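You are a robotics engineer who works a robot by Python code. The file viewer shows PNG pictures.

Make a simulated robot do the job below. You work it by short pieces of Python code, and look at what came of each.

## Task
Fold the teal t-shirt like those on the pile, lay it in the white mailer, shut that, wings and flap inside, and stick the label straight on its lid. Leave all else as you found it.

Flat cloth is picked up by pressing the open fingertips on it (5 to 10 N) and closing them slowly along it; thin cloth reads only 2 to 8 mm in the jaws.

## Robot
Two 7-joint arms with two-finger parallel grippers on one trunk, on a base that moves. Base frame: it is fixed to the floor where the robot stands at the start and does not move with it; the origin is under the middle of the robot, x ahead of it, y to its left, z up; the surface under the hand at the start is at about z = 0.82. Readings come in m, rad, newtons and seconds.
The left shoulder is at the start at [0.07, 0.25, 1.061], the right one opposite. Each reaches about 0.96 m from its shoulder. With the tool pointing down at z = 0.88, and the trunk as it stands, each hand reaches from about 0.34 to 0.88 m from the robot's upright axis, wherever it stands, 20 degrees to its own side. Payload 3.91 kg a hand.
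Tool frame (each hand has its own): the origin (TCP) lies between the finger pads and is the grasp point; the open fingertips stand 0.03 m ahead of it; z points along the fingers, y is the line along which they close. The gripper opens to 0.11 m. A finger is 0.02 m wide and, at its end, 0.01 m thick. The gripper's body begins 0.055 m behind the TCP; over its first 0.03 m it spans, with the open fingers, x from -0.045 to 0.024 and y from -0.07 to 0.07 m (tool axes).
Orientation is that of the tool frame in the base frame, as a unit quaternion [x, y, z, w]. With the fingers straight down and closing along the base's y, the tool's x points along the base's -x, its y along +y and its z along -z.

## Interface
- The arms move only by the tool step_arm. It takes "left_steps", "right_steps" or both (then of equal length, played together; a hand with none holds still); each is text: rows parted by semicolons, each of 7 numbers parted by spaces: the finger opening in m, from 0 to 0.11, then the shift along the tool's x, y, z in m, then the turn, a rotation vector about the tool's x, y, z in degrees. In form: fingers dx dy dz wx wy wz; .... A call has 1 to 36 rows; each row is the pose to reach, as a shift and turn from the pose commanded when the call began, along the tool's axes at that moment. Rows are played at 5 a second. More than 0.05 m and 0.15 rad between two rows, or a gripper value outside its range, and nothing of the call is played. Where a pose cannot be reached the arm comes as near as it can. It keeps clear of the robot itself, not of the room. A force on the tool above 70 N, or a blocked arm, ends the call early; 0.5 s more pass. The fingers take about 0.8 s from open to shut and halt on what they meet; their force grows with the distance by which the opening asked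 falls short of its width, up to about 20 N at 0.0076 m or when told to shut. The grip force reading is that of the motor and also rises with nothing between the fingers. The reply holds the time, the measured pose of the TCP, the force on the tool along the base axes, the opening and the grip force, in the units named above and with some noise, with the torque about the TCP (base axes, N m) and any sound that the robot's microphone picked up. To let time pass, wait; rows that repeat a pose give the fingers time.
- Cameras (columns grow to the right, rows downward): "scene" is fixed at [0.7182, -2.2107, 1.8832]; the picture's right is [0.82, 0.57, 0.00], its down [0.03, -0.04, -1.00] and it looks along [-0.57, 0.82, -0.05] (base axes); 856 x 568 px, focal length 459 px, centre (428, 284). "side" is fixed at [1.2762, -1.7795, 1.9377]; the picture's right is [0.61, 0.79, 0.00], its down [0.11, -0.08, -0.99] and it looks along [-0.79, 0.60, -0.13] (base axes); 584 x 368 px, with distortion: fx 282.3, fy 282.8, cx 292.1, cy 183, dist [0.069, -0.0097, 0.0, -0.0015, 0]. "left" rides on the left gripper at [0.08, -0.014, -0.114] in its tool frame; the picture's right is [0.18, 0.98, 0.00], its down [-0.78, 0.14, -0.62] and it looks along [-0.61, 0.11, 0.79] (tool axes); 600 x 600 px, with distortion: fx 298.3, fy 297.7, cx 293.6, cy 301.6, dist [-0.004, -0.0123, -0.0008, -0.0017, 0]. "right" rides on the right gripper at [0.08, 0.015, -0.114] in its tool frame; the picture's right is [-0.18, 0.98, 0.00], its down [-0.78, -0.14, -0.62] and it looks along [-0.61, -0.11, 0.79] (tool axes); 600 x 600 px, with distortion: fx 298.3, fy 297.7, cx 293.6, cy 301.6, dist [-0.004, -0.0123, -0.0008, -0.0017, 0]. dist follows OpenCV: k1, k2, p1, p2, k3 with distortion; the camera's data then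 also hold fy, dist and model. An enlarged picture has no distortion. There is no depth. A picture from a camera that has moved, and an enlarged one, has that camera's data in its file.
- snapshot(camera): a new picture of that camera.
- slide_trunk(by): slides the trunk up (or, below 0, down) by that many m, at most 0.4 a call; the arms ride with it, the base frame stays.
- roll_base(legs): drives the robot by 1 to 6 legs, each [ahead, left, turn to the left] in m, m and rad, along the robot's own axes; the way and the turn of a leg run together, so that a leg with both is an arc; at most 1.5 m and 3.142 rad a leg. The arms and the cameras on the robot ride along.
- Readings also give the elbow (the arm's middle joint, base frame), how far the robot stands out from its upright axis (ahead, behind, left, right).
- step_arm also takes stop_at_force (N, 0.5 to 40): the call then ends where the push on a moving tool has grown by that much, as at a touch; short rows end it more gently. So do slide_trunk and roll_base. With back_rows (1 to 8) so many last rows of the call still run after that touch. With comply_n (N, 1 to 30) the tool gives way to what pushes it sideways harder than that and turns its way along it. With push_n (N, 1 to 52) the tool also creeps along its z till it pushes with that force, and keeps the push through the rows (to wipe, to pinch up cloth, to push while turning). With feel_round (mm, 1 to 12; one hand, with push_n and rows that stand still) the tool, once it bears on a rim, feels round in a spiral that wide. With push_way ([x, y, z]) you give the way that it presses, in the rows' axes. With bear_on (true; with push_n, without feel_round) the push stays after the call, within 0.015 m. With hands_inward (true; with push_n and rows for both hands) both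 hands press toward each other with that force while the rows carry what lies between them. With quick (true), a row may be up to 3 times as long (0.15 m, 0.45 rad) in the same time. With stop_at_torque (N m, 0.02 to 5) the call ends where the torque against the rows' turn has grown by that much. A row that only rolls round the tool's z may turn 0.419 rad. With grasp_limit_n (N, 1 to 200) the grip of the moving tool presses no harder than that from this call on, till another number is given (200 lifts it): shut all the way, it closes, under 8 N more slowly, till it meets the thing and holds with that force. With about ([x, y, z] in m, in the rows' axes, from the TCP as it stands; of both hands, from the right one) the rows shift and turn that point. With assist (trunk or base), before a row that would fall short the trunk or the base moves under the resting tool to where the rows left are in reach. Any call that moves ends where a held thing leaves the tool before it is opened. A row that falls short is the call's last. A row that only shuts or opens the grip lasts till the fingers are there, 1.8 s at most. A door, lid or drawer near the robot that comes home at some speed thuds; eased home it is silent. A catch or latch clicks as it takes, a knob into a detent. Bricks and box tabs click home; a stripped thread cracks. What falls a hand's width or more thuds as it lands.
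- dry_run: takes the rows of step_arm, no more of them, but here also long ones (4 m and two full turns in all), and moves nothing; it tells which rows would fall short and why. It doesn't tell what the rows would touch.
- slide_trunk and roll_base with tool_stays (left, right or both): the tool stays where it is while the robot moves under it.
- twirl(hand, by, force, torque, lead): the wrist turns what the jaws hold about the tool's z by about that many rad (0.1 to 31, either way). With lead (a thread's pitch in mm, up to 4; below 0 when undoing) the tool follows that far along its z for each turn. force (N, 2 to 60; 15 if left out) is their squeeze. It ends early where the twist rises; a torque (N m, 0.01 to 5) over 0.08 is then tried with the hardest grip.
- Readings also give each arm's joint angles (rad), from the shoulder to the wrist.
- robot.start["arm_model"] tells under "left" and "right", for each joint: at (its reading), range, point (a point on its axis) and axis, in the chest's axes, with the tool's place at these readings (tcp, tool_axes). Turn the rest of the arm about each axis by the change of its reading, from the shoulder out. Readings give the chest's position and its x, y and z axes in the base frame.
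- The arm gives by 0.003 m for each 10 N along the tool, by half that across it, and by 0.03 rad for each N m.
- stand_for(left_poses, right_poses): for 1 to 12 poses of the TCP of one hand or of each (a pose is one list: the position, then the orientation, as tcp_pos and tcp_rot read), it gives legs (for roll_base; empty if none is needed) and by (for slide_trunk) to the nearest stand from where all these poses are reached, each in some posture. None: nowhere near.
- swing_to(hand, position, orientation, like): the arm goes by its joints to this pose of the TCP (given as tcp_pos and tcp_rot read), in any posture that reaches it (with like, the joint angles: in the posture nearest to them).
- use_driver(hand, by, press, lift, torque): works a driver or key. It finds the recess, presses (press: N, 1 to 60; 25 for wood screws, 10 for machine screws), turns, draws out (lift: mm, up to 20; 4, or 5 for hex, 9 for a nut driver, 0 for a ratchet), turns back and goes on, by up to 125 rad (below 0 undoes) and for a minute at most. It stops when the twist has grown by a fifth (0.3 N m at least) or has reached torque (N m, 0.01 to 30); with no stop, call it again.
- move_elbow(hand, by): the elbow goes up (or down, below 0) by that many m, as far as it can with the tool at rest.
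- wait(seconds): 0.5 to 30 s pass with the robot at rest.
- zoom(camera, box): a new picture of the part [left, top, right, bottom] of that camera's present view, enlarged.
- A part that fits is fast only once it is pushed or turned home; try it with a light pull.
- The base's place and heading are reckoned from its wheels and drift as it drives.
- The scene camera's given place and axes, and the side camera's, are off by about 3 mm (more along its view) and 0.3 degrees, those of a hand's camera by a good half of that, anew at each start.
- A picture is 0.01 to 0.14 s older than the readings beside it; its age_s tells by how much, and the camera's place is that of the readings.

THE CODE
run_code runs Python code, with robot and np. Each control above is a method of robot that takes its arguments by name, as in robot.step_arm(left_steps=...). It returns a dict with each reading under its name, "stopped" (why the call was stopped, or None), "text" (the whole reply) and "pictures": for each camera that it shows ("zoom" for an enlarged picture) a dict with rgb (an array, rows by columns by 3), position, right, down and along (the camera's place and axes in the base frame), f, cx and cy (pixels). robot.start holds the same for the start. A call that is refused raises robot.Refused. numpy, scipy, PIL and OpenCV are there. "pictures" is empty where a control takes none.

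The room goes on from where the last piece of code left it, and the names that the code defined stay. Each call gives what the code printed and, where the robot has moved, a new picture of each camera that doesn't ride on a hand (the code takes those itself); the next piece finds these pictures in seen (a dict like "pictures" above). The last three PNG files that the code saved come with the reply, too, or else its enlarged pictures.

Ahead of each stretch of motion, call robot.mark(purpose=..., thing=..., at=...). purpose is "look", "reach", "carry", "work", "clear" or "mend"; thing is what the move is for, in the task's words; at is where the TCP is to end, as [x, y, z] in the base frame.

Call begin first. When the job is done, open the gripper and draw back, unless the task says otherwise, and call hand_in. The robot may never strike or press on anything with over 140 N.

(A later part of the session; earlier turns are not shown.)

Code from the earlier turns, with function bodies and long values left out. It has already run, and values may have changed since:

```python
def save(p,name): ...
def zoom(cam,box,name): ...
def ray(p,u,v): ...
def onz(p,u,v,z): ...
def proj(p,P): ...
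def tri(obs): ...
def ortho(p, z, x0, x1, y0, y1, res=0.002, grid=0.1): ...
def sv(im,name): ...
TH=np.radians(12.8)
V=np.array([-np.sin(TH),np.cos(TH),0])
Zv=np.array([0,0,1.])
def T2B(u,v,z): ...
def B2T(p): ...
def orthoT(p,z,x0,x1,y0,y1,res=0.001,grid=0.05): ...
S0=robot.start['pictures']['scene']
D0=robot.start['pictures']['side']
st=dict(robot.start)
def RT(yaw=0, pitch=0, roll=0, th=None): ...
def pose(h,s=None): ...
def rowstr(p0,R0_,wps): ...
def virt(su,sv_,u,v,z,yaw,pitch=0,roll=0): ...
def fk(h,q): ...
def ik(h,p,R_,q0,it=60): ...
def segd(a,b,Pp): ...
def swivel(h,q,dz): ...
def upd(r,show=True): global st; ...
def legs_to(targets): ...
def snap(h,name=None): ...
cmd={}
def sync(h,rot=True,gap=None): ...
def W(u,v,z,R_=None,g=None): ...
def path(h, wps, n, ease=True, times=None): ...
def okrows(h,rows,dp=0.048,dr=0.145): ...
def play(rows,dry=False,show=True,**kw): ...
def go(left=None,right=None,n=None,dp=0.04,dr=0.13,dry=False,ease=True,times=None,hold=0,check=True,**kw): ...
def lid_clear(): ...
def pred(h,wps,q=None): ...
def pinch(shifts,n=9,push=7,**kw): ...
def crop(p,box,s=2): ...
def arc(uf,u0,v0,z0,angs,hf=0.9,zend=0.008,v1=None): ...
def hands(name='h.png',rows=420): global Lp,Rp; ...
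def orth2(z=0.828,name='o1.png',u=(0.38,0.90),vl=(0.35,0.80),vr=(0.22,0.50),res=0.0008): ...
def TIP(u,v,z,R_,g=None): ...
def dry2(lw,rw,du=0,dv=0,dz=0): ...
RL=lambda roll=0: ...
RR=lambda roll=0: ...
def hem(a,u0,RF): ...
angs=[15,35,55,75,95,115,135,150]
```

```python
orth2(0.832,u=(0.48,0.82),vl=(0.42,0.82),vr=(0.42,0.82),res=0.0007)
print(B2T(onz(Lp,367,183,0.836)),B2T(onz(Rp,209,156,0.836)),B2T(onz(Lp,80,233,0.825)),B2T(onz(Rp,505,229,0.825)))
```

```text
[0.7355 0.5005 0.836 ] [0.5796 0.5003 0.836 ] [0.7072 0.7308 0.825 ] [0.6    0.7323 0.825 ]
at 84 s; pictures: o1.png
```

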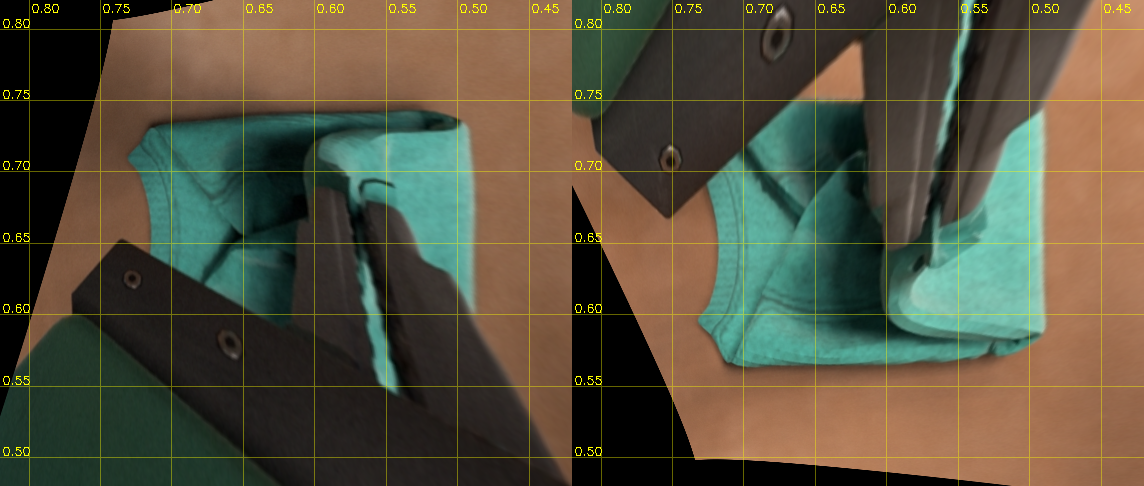

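```python
RL2=RT(-180,pitch=2,roll=-52)
for rr in (-46,-44,-42,-40):
    RR2=RT(0,pitch=12,roll=rr)
    lw=[TIP(0.719,0.668,0.868,RL2,0.0),TIP(0.719,0.668,0.869,RL2,0.024),TIP(0.719,0.70,0.888,RL2,0.024),TIP(0.715,0.73,0.94,RL(-25),0.03)]
    rw=[TIP(0.581,0.668,0.868,RR2,0.0),TIP(0.581,0.668,0.869,RR2,0.022),TIP(0.581,0.70,0.888,RR(rr+9),0.022),TIP(0.585,0.68,0.94,RR(-15),0.03)]
    t=dry2(lw,rw); print(rr,t[:150])
    if 'every' in t: break
if 'every' in t:
    go(left=[TIP(0.719,0.660,0.888,RL(-46)),lw[0]],right=[TIP(0.581,0.660,0.888,RR((rr-37)/2)),rw[0]],n=6)
    hands('h0.png')
    robot.mark(purpose='clear',thing='teal t-shirt (let go of the hem)',at=T2B(0.585,0.68,0.97).tolist())
    go(left=lw[1:],right=rw[1:],times=[3,6,10],n=10,ease=False)
    hands();orth2(0.84,u=(0.48,0.82),vl=(0.42,0.82),vr=(0.42,0.82),res=0.0007)
    Zl=zoom('scene',[655,420,725,475],'zl.png')
```

```text
-46 every row is in reach
t 85.3 stopped: None | sound: None
  left T [0.7187 0.6929 0.8845] F [-1.3  0.1 -1.7] gap 0.0048 gf 20.4 elb [0.438 1.095 1.019] q [ 1.09  0.85 -1.26  1.7   1.97 -0.92 -2.58]
  right T [0.5754 0.6887 0.8882] F [ 0.4 -0.1 -0.1] gap 0.0035 gf 20.2 elb [0.544 0.481 1.168] q [ 1.67 -0.41 -2.    1.33 -1.51  1.96 -1.56]
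  > left joints allow a turn about the tool's z of: [0.349, -6.109]
  > right joints allow a turn about the tool's z of: [4.538, -1.396]
t 88.8 stopped: None | sound: None
  left T [0.7147 0.7443 0.9645] F [-0.8  0.1 -0.9] gap 0.0298 gf 0.1 elb [0.459 1.101 1.102] q [ 1.42  0.87 -1.37  1.78  1.73 -1.31 -2.25]
  right T [0.5791 0.6875 0.9675] F [ 0.3 -0.1  0. ] gap 0.031 gf 0.0 elb [0.573 0.37  1.212] q [ 1.76 -0.11 -1.72  1.66 -1.57  1.68 -1.44]
  > left joints allow a turn about the tool's z of: [0.698, -5.236]
  > right joints allow a turn about the tool's z of: [4.363, -1.571]
at 89 s; pictures: scene, side, h.png, o1.png, zl.png
```

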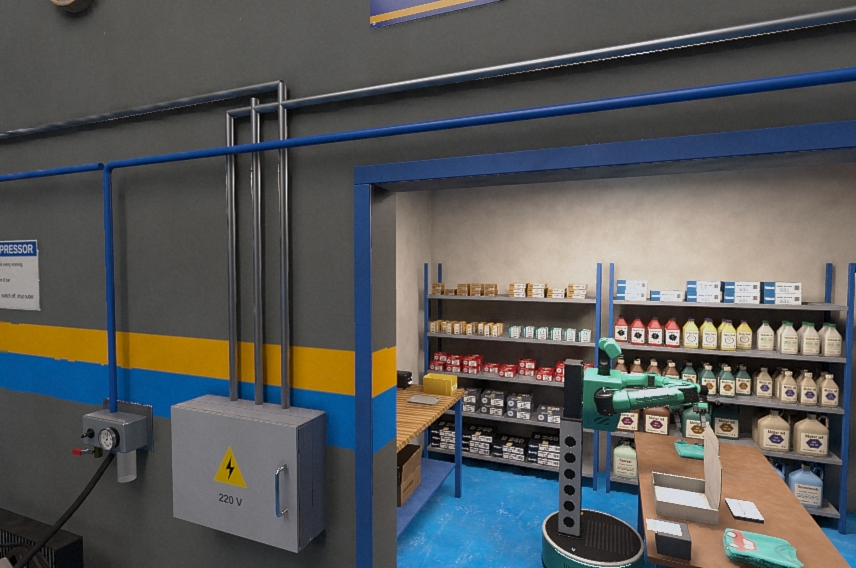

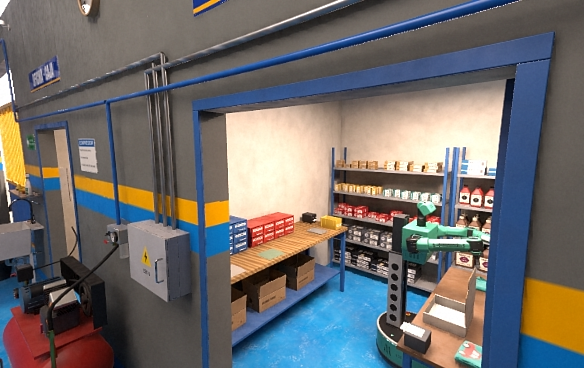

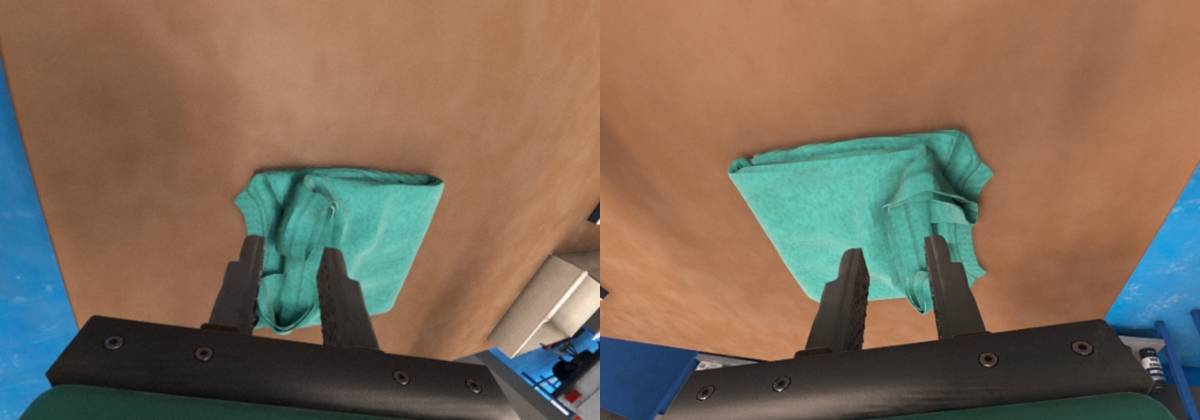

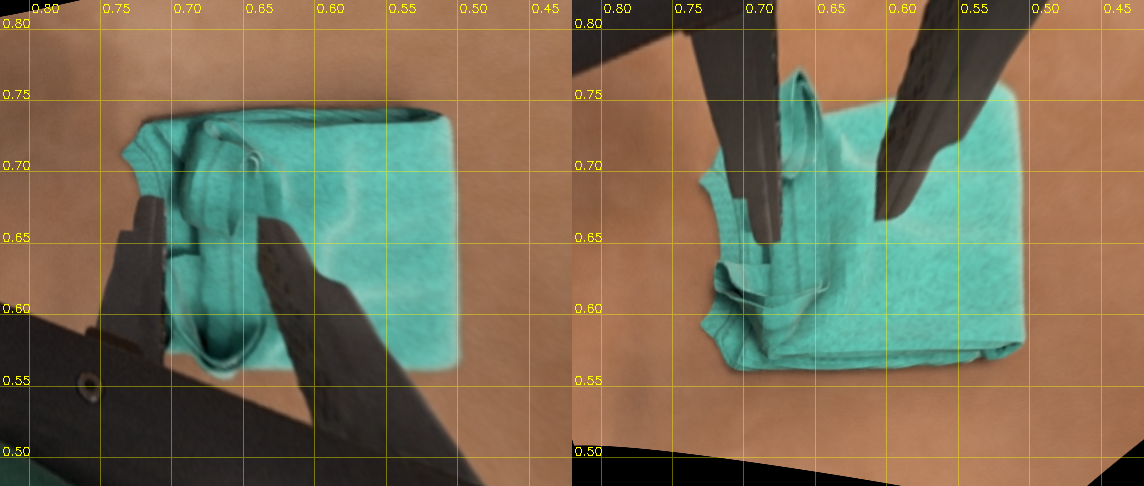

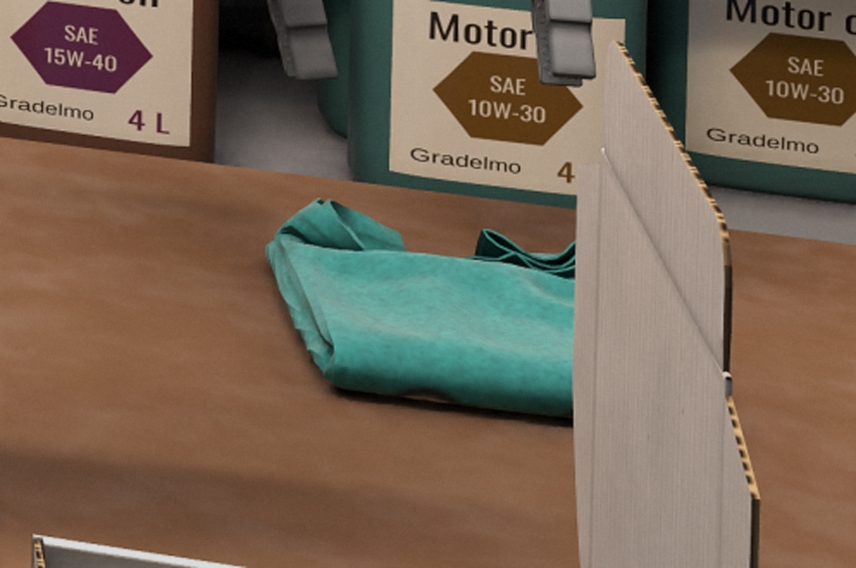

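```python
Rg=RT(0,roll=10)
robot.mark(purpose='reach',thing='folded teal t-shirt (its folded end)',at=T2B(0.655,0.51,0.855).tolist())
go(left=[TIP(0.70,0.68,0.94,RT(-120,roll=-10),0.036),TIP(0.675,0.59,0.925,RT(-55,roll=3),0.042),TIP(0.655,0.517,0.885,Rg,0.042)],
   right=[TIP(0.54,0.50,0.97,RT(0,pitch=8,roll=5),0.03),TIP(0.51,0.36,0.98,RT(10,pitch=8,roll=20),0.03),TIP(0.50,0.33,0.98,RT(15,pitch=8,roll=30),0.03)],times=[1,2,3])
hands(rows=500);orth2(0.835,u=(0.48,0.82),vl=(0.42,0.82),vr=(0.42,0.82),res=0.0007)
Zl=zoom('scene',[655,420,725,475],'zl.png')
```

```text
t 96.3 stopped: None | sound: None
  left T [0.6556 0.5131 0.9131] F [ 0.5 -0.3  0.5] gap 0.0419 gf 0.0 elb [0.586 0.845 1.141] q [ 1.57  0.15 -1.68  1.59  1.55 -1.63  1.44]
  right T [0.4961 0.3148 1.0049] F [0.2 0.1 0.1] gap 0.031 gf 0.0 elb [ 0.261 -0.084  1.145] q [ 1.59  1.42 -1.48  2.46 -1.35  1.12 -2.35]
  > left joints allow a turn about the tool's z of: [4.363, -1.571]
  > right joints allow a turn about the tool's z of: [5.236, -0.524]
at 96 s; pictures: scene, side, h.png, o1.png, zl.png
```

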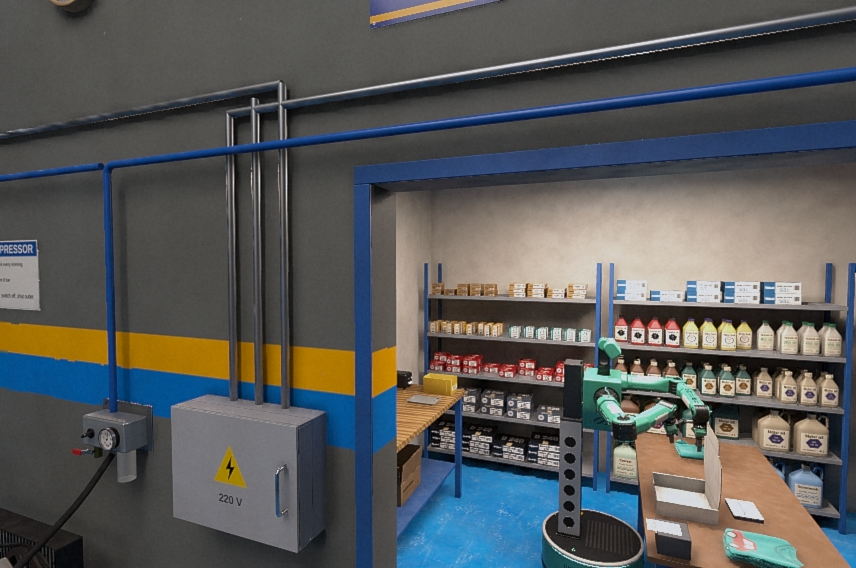

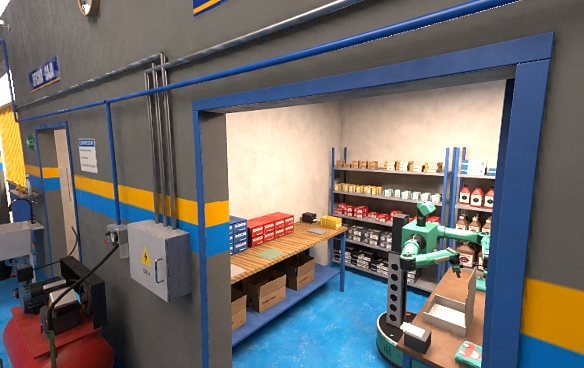

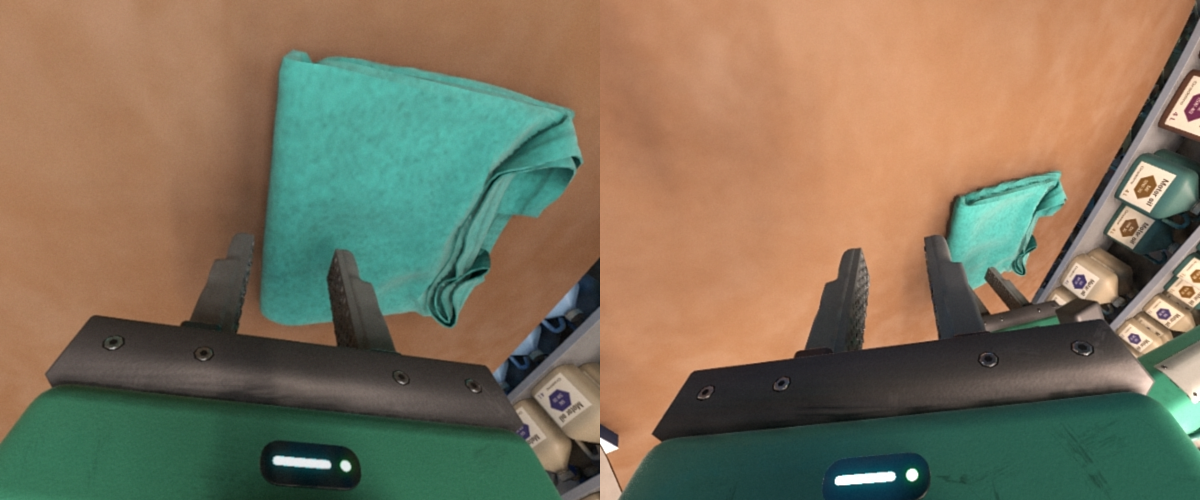

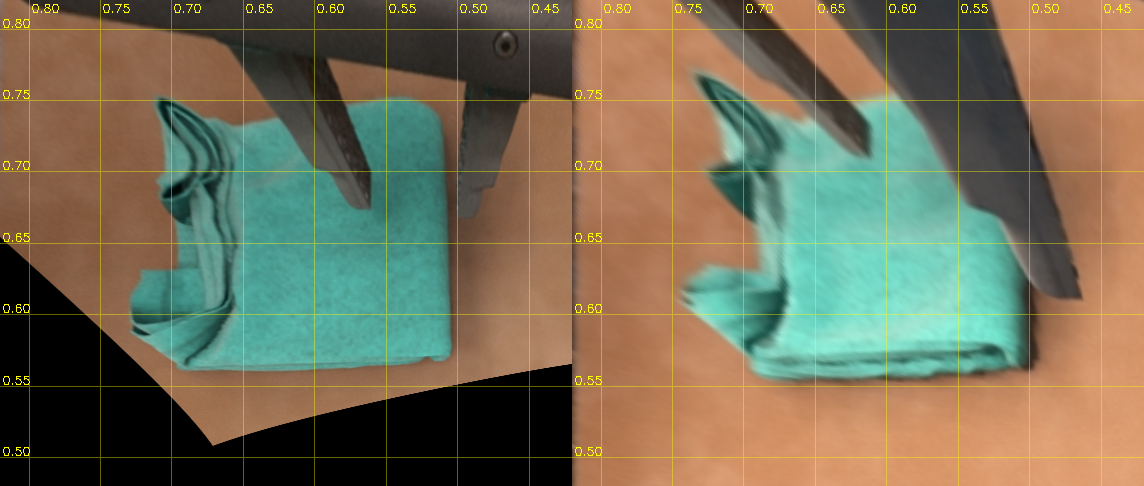

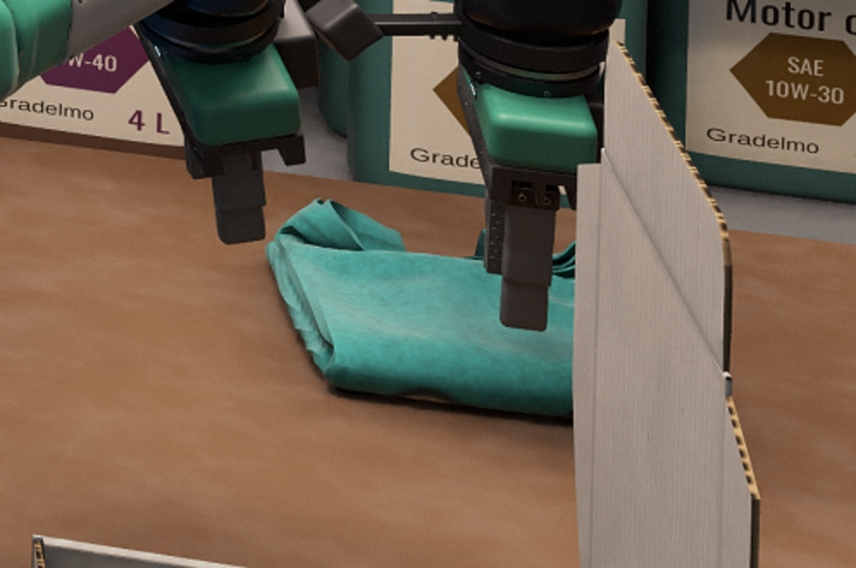

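```python
sync('left',rot=False)
go(left=[TIP(0.654,0.522,0.86,Rg),TIP(0.654,0.522,0.834,Rg)],dp=0.015)
play({'left':[tuple(cmd['left'])]*5},push_n=8)
hands('h0.png')
robot.mark(purpose='carry',thing='folded teal t-shirt (to the white mailer)',at=T2B(0.515,0.06,0.90).tolist())
pinch({'left':0.008*V},n=9,push=8)
hands()
Zl=zoom('scene',[665,430,715,468],'zl.png')
```

```text
t 97.5 stopped: None | sound: None
  left T [0.654  0.5164 0.8634] F [ 0.9 -0.2  0.5] gap 0.0419 gf 0.1 elb [0.585 0.847 1.112] q [ 1.5   0.15 -1.72  1.58  1.48 -1.58  1.44]
  right T [0.4959 0.3145 1.0048] F [ 0.3 -0.1  0.2] gap 0.031 gf 0.0 elb [ 0.261 -0.084  1.145] q [ 1.59  1.42 -1.48  2.46 -1.34  1.12 -2.35]
  > left joints allow a turn about the tool's z of: [4.363, -1.571]
t 98.7 stopped: None | sound: None
  left T [0.654  0.5176 0.8562] F [ 0.  -1.2  7.1] gap 0.0419 gf 0.1 elb [0.584 0.847 1.107] q [ 1.49  0.15 -1.72  1.57  1.47 -1.57  1.44]
  right T [0.4955 0.3145 1.0049] F [ 0.1  0.1 -0.1] gap 0.031 gf 0.1 elb [ 0.261 -0.084  1.145] q [ 1.59  1.42 -1.48  2.46 -1.35  1.12 -2.35]
  > left joints allow a turn about the tool's z of: [4.363, -1.571]
t 106.6 stopped: None | sound: None
  left T [0.6539 0.5251 0.8546] F [-0.1 -1.3  9.3] gap 0.0077 gf 10.3 elb [0.583 0.853 1.106] q [ 1.49  0.17 -1.72  1.59  1.46 -1.57  1.44]
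  right T [0.4958 0.3152 1.0043] F [ 0.4 -0.1  0. ] gap 0.031 gf 0.1 elb [ 0.261 -0.084  1.144] q [ 1.59  1.42 -1.48  2.46 -1.35  1.12 -2.35]
  > left joints allow a turn about the tool's z of: [4.363, -1.571]
at 107 s; pictures: scene, side, h0.png, h.png, zl.png
```

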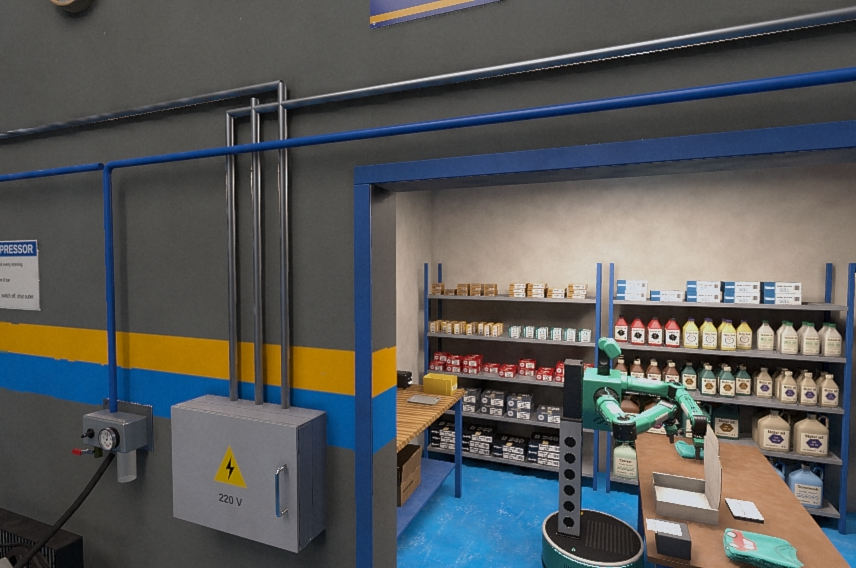

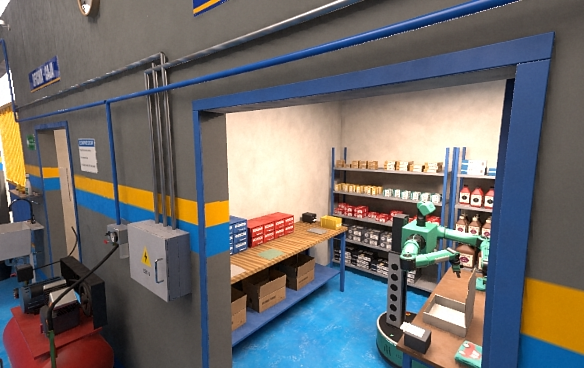

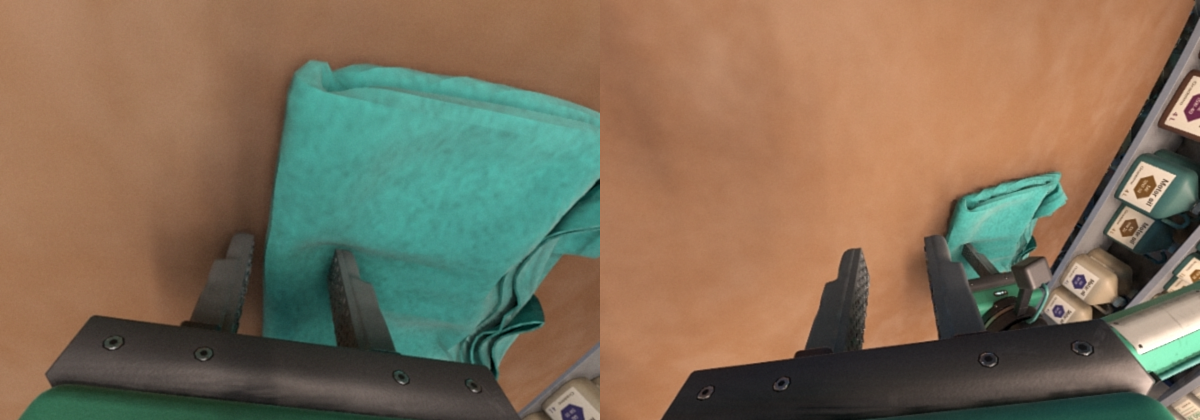

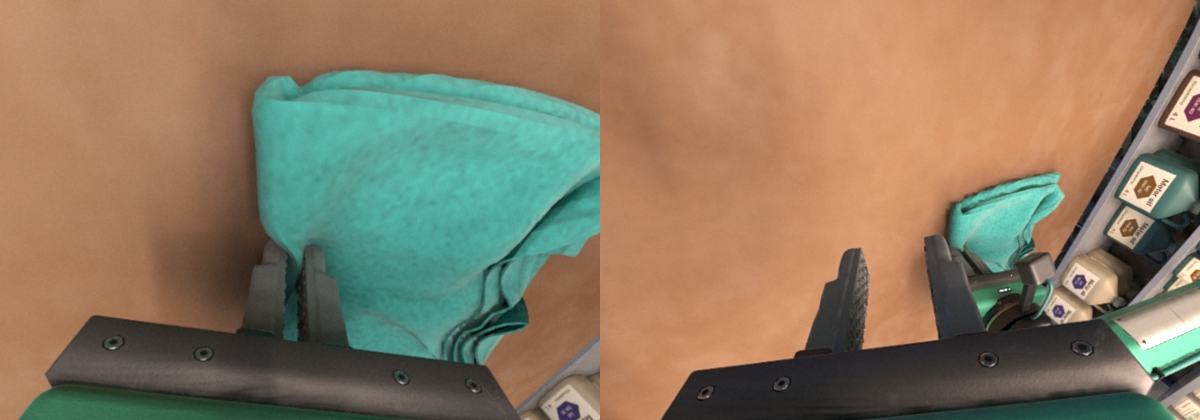

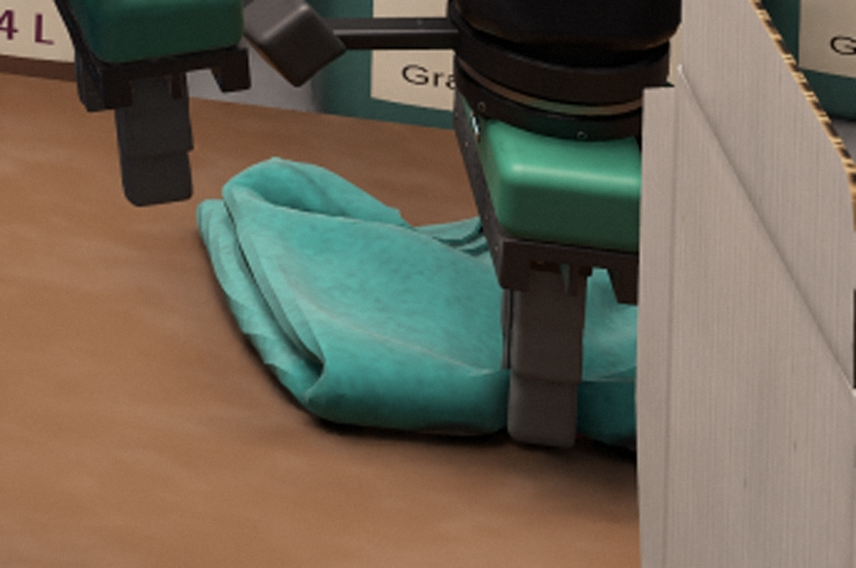

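```python
cmd['left'][0]=cmd['left'][0]-0.002*Zv
go(left=[TIP(0.654,0.536,0.87,RT(0,roll=8)),TIP(0.654,0.565,0.93,RT(0,roll=4)),TIP(0.652,0.615,0.985,RT(0,roll=0))],dp=0.025)
hands()
Zl=zoom('scene',[655,410,725,468],'zl.png')
```

```text
t 109.1 stopped: None | sound: None
  left T [0.6525 0.6164 1.0136] F [-0.1 -0.3 -0.3] gap 0.007 gf 8.7 elb [0.551 0.973 1.171] q [ 1.65  0.48 -1.5   1.82  1.66 -1.66  1.35]
  right T [0.4962 0.3153 1.0043] F [ 0.3 -0.1  0.2] gap 0.031 gf 0.0 elb [ 0.26  -0.085  1.145] q [ 1.6   1.42 -1.5   2.46 -1.34  1.12 -2.36]
  > left joints allow a turn about the tool's z of: [4.363, -1.571]
at 109 s; pictures: scene, side, h.png, zl.png
```

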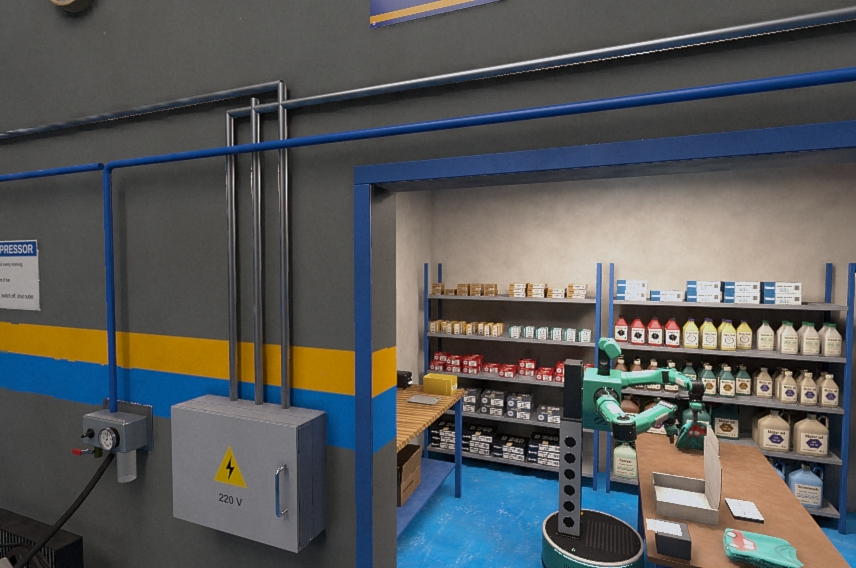

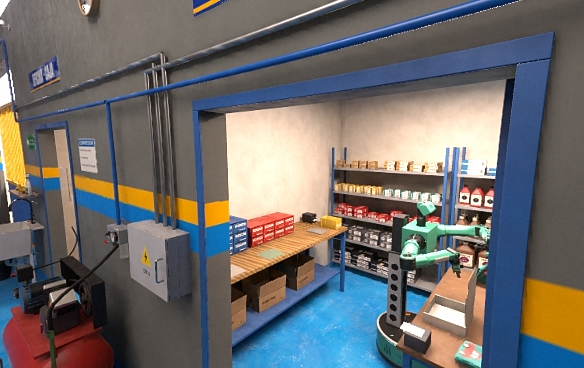

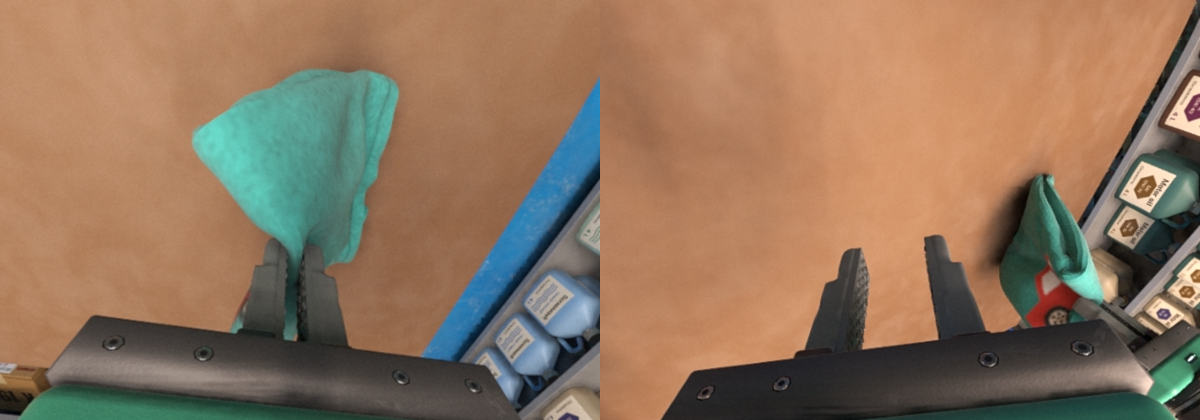

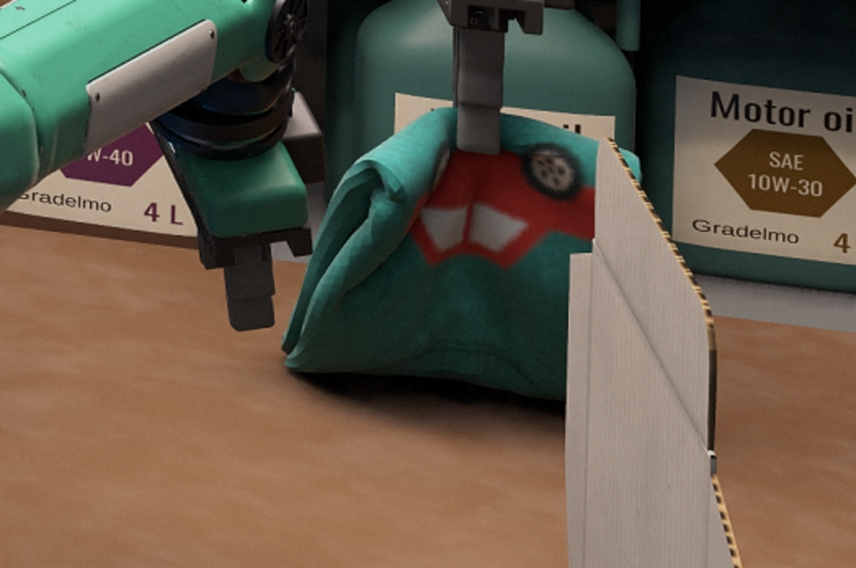

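```python
print('door corner',B2T(tri([(S0,371,184),(D0,198,113)])[0]))
bx=st['robot x, y, heading']; bT=B2T([bx[0],bx[1],0]); print(bT)
go(left=[TIP(0.645,0.64,1.04,RT(0)),TIP(bT[0]+0.485,0.60,1.125,RT(0))],dp=0.025)
hands()
Zl=zoom('scene',[640,385,740,468],'zl.png')
```

```text
door corner [-0.3846 -1.2368  2.0876]
[0.1186 0.557  0.    ]
t 111.6 stopped: None | sound: None
  left T [0.6035 0.6021 1.154 ] F [ 0.1 -0.2 -0.7] gap 0.007 gf 8.9 elb [0.535 0.96  1.268] q [ 1.92  0.44 -1.43  1.82  1.95 -1.76  1.44]
  right T [0.4963 0.3154 1.0042] F [0.1 0.1 0.1] gap 0.031 gf 0.1 elb [ 0.261 -0.084  1.144] q [ 1.6   1.42 -1.5   2.46 -1.34  1.12 -2.35]
  > left joints allow a turn about the tool's z of: [4.363, -2.269]
at 112 s; pictures: scene, side, h.png, zl.png
```

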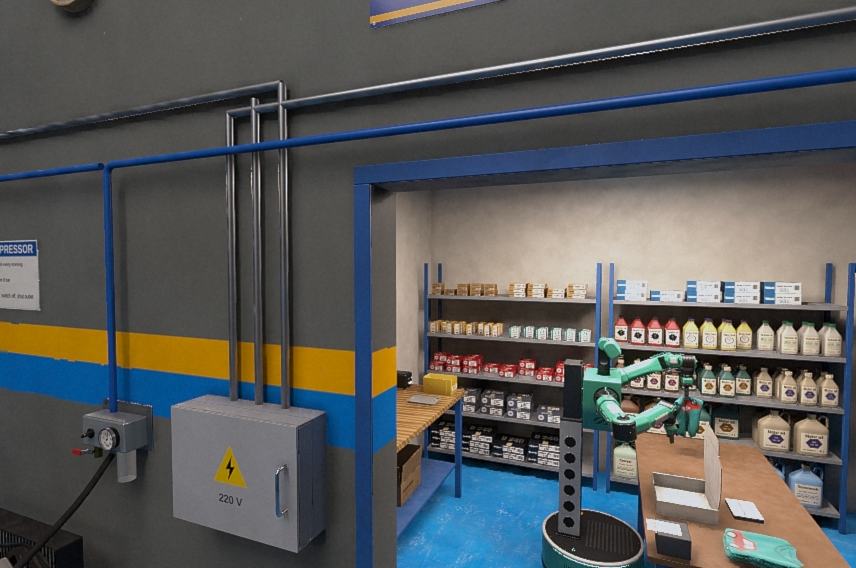

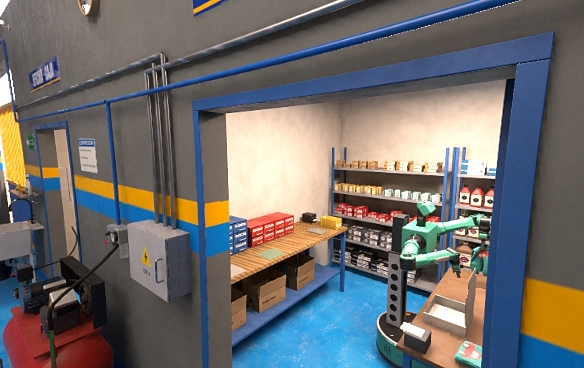

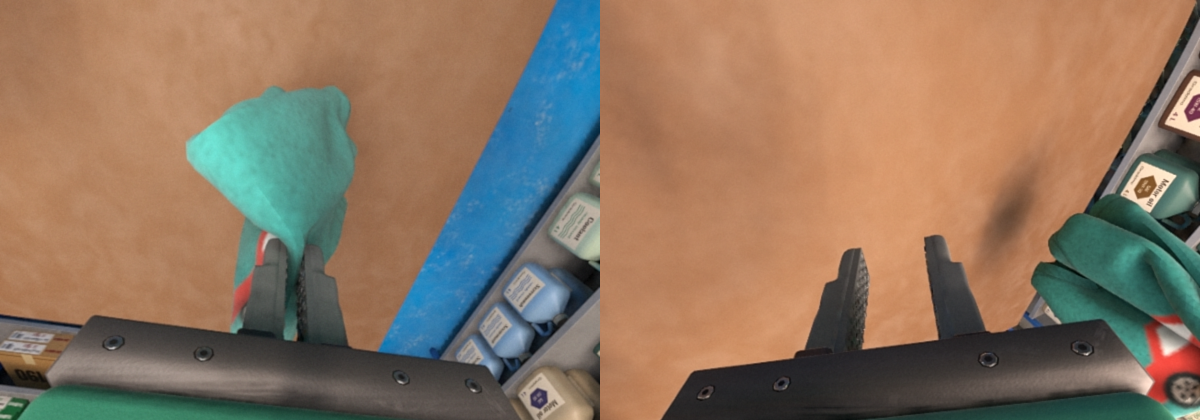

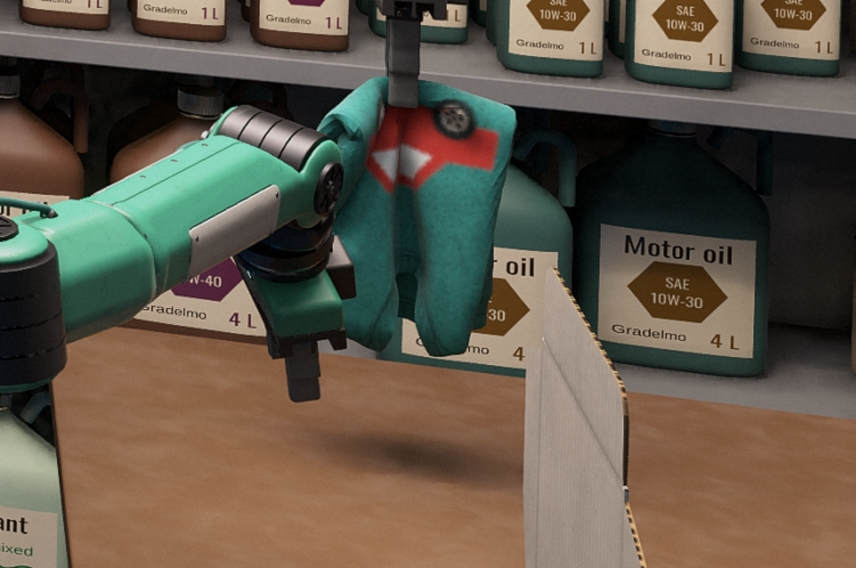

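```python
lg=legs_to([(0.02,0.30,TH),(0.02,-0.045,TH)]); print(lg)
r=upd(robot.roll_base(legs=lg)); print(st['robot x, y, heading'])
sync('left');sync('right')
hands(rows=500)
Zl=zoom('scene',[630,405,790,530],'zl.png')
Zm=zoom('side',[405,255,505,340],'zm.png')
```

```text
[[-0.0978181930155911, -0.25727084527074917, 0.006402144255274189], [4.1674938676575655e-18, -0.345, 0.0]]
t 118.7 stopped: None | sound: None
  left T [ 0.5056 -0.0015  1.1538] F [ 0.2 -0.3 -0.5] gap 0.007 gf 8.1 elb [0.434 0.357 1.268] q [ 1.92  0.44 -1.43  1.82  1.95 -1.76  1.44]
  right T [ 0.4017 -0.2894  1.0046] F [-0.1 -0.2  0.1] gap 0.031 gf 0.1 elb [ 0.169 -0.691  1.144] q [ 1.6   1.42 -1.5   2.46 -1.34  1.11 -2.37]
[0.0297, -0.0415, 0.227]
at 120 s; pictures: scene, side, h.png, zl.png, zm.png
```

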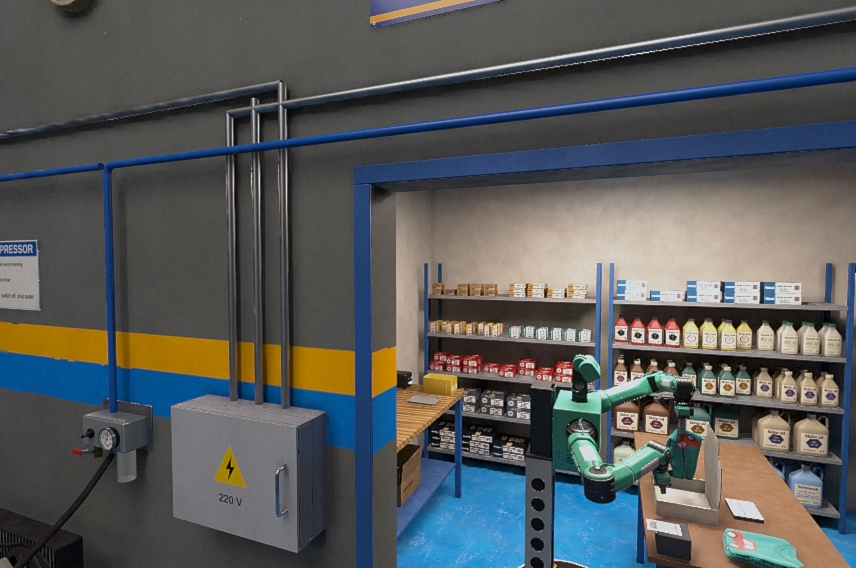

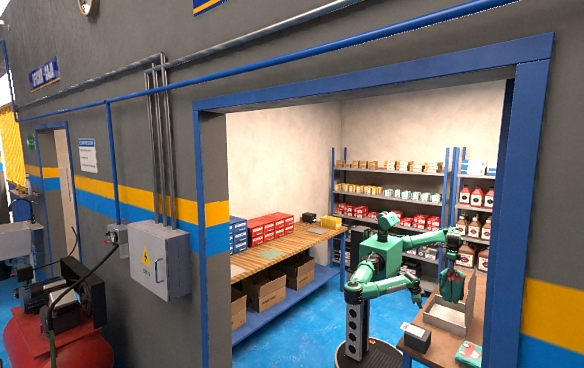

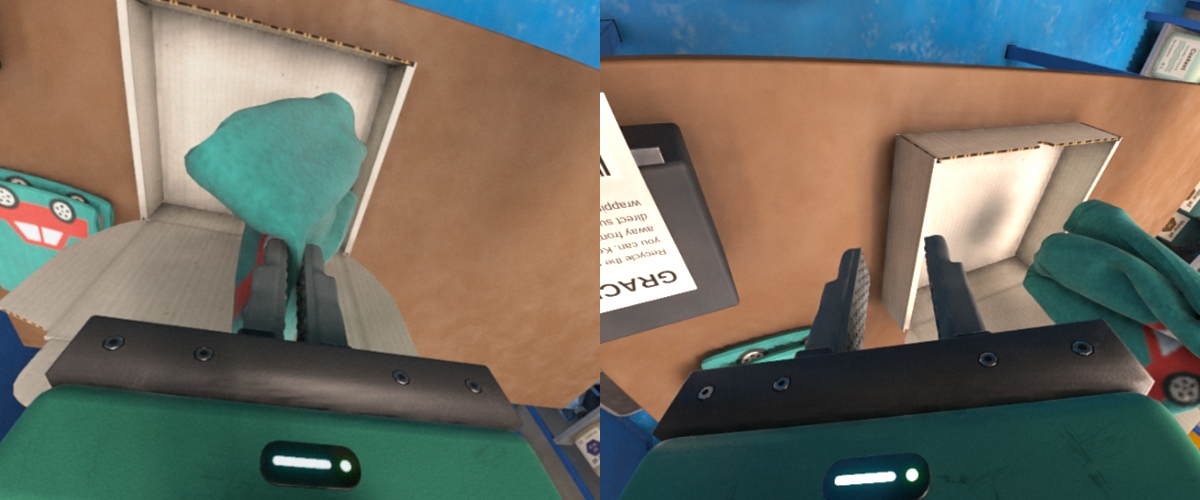

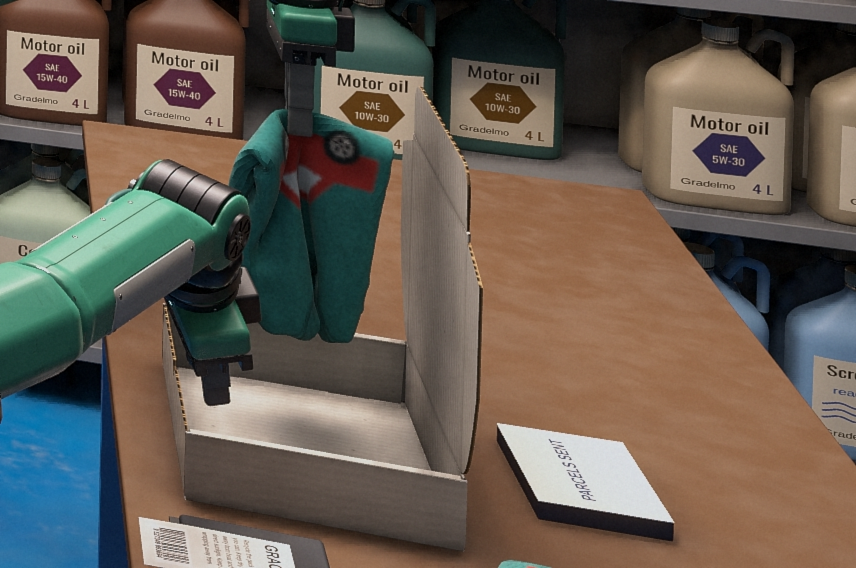

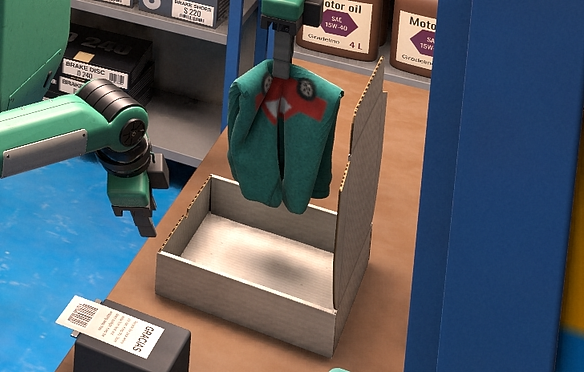

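```python
Lb,Rb=Lp,Rp
for n,o in dict(FL=[(Lp,414,63),(Rp,520,138)],BR=[(Lp,142,220),(Rp,306,329)]).items():
    X,e=tri(o); print(n,B2T(X),np.round(e,4))
for z_ in(0.883,):
    print('L',B2T(onz(Lp,414,63,z_)),B2T(onz(Lp,142,220,z_)),B2T(onz(Lp,346,253,z_)))
    print('R',B2T(onz(Rp,336,160,z_)),B2T(onz(Rp,520,138,z_)),B2T(onz(Rp,306,329,z_)))
print('bottom far',B2T(tri([(Zl,340,342),(Zm,297,213)])[0]),'near',B2T(tri([(Zl,300,340),(Zm,262,203)])[0]), 'tip',B2T(tri([(Zl,300,135),(Zm,282,78)])[0]))
sv(np.hstack([orthoT(Lp,0.883,0.3,0.72,-0.28,0.18,0.0008),orthoT(Rp,0.883,0.3,0.72,-0.28,0.18,0.0008)]),'o1.png')
a=zoom('right',[400,170,600,420],'za.png')
a=zoom('left',[0,170,260,430],'zb.png')
```

```text
FL [0.3975 0.1015 0.8839] [0.0005 0.0005]
BR [ 0.6165 -0.1834  0.8903] [0.0021 0.0021]
L [0.3969 0.1019 0.883 ] [ 0.6222 -0.1883  0.883 ] [0.6193 0.0966 0.883 ]
R [ 0.3983 -0.1793  0.883 ] [0.3983 0.1031 0.883 ] [ 0.6245 -0.1773  0.883 ]
bottom far [ 0.546  -0.0359  0.9286] near [ 0.5065 -0.07    0.9417] tip [ 0.5101 -0.0188  1.1206]
at 122 s; pictures: o1.png, za.png, zb.png
```

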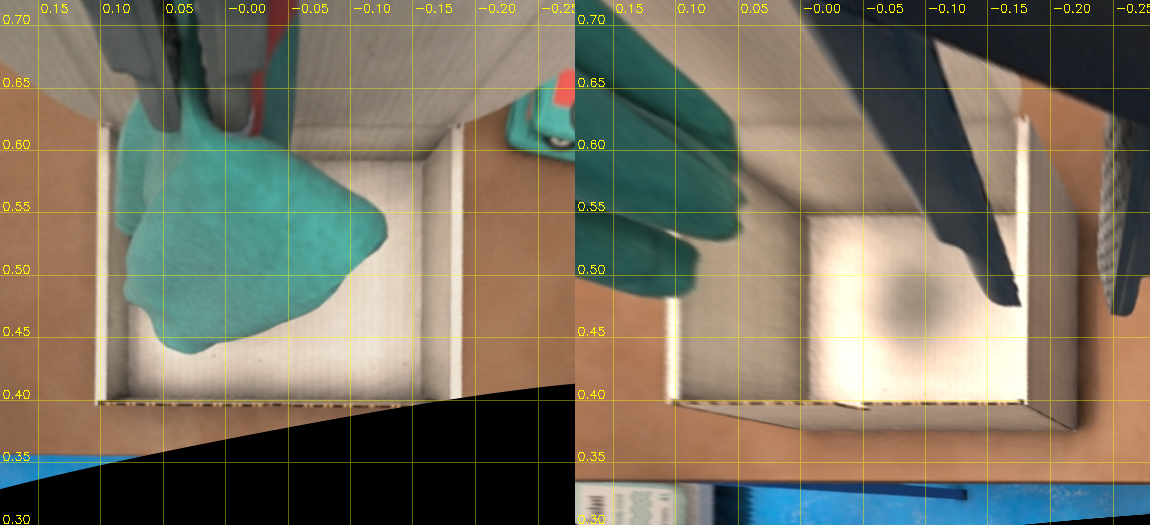

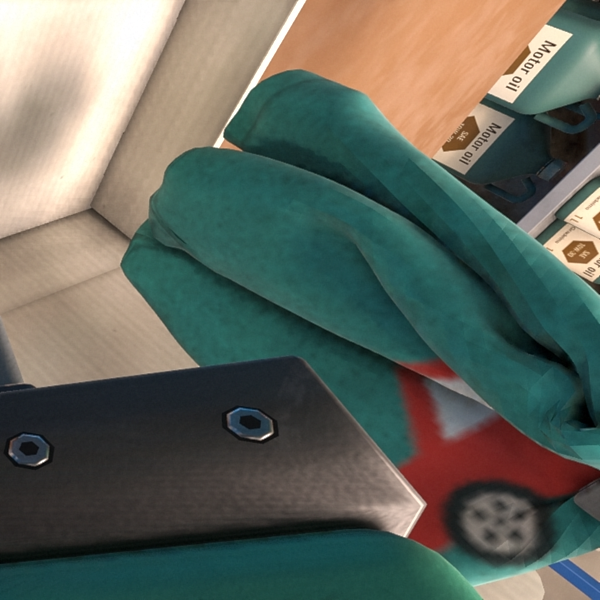

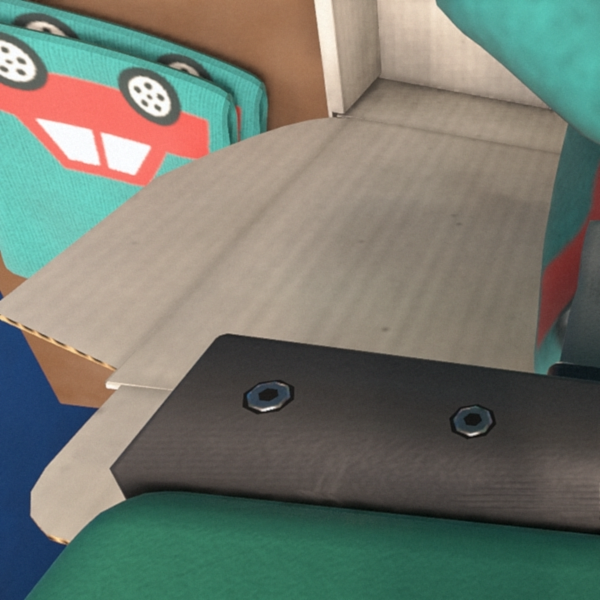

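```python
robot.mark(purpose='carry',thing='folded teal t-shirt (lay it in the white mailer)',at=T2B(0.505,0.07,0.895).tolist())
Rw=RT(10,pitch=8,roll=40)
go(left=[TIP(0.505,-0.11,1.125,RT(0)),TIP(0.505,-0.205,1.10,RT(0)),TIP(0.505,-0.22,1.05,RT(0))],
   right=[TIP(0.40,-0.37,0.995,RT(13,pitch=8,roll=35)),TIP(0.40,-0.41,1.0,Rw),TIP(0.40,-0.41,1.0,Rw)],times=[4,8,11],n=13)
go(left=[TIP(0.505,-0.17,1.025,RT(0,roll=-5)),TIP(0.505,-0.11,0.985,RT(0,roll=-15)),TIP(0.505,-0.055,0.945,RT(0,roll=-26))],dp=0.02)
hands(rows=500)
Zl=zoom('scene',[640,435,750,530],'zl.png')
Zm=zoom('side',[410,280,490,340],'zm.png')
```

```text
t 125.2 stopped: None | sound: None
  left T [ 0.5052 -0.2192  1.0795] F [ 0.  -0.3 -0.4] gap 0.007 gf 8.5 elb [0.471 0.153 1.247] q [ 1.84 -0.08 -1.52  1.45  1.83 -1.62  1.54]
  right T [ 0.3956 -0.428   1.023 ] F [ 0.2 -0.2  0.1] gap 0.031 gf 0.1 elb [ 0.027 -0.693  1.14 ] q [ 1.6   1.78 -1.5   2.24 -0.95  1.22 -2.88]
  > left joints allow a turn about the tool's z of: [4.538, -1.745]
  > right joints allow a turn about the tool's z of: [5.934, -0.175]
t 128.2 stopped: None | sound: None
  left T [ 0.5051 -0.0406  0.9721] F [-0.7 -0.1 -0.9] gap 0.0061 gf 6.9 elb [0.431 0.408 1.13 ] q [ 1.54  0.58 -1.52  2.02  1.62 -1.16  1.42]
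  right T [ 0.3954 -0.4276  1.0233] F [ 0.1 -0.1  0.1] gap 0.031 gf 0.1 elb [ 0.027 -0.693  1.14 ] q [ 1.6   1.78 -1.51  2.24 -0.95  1.22 -2.88]
  > left joints allow a turn about the tool's z of: [4.363, -1.571]
at 129 s; pictures: scene, side, h.png, zl.png, zm.png
```

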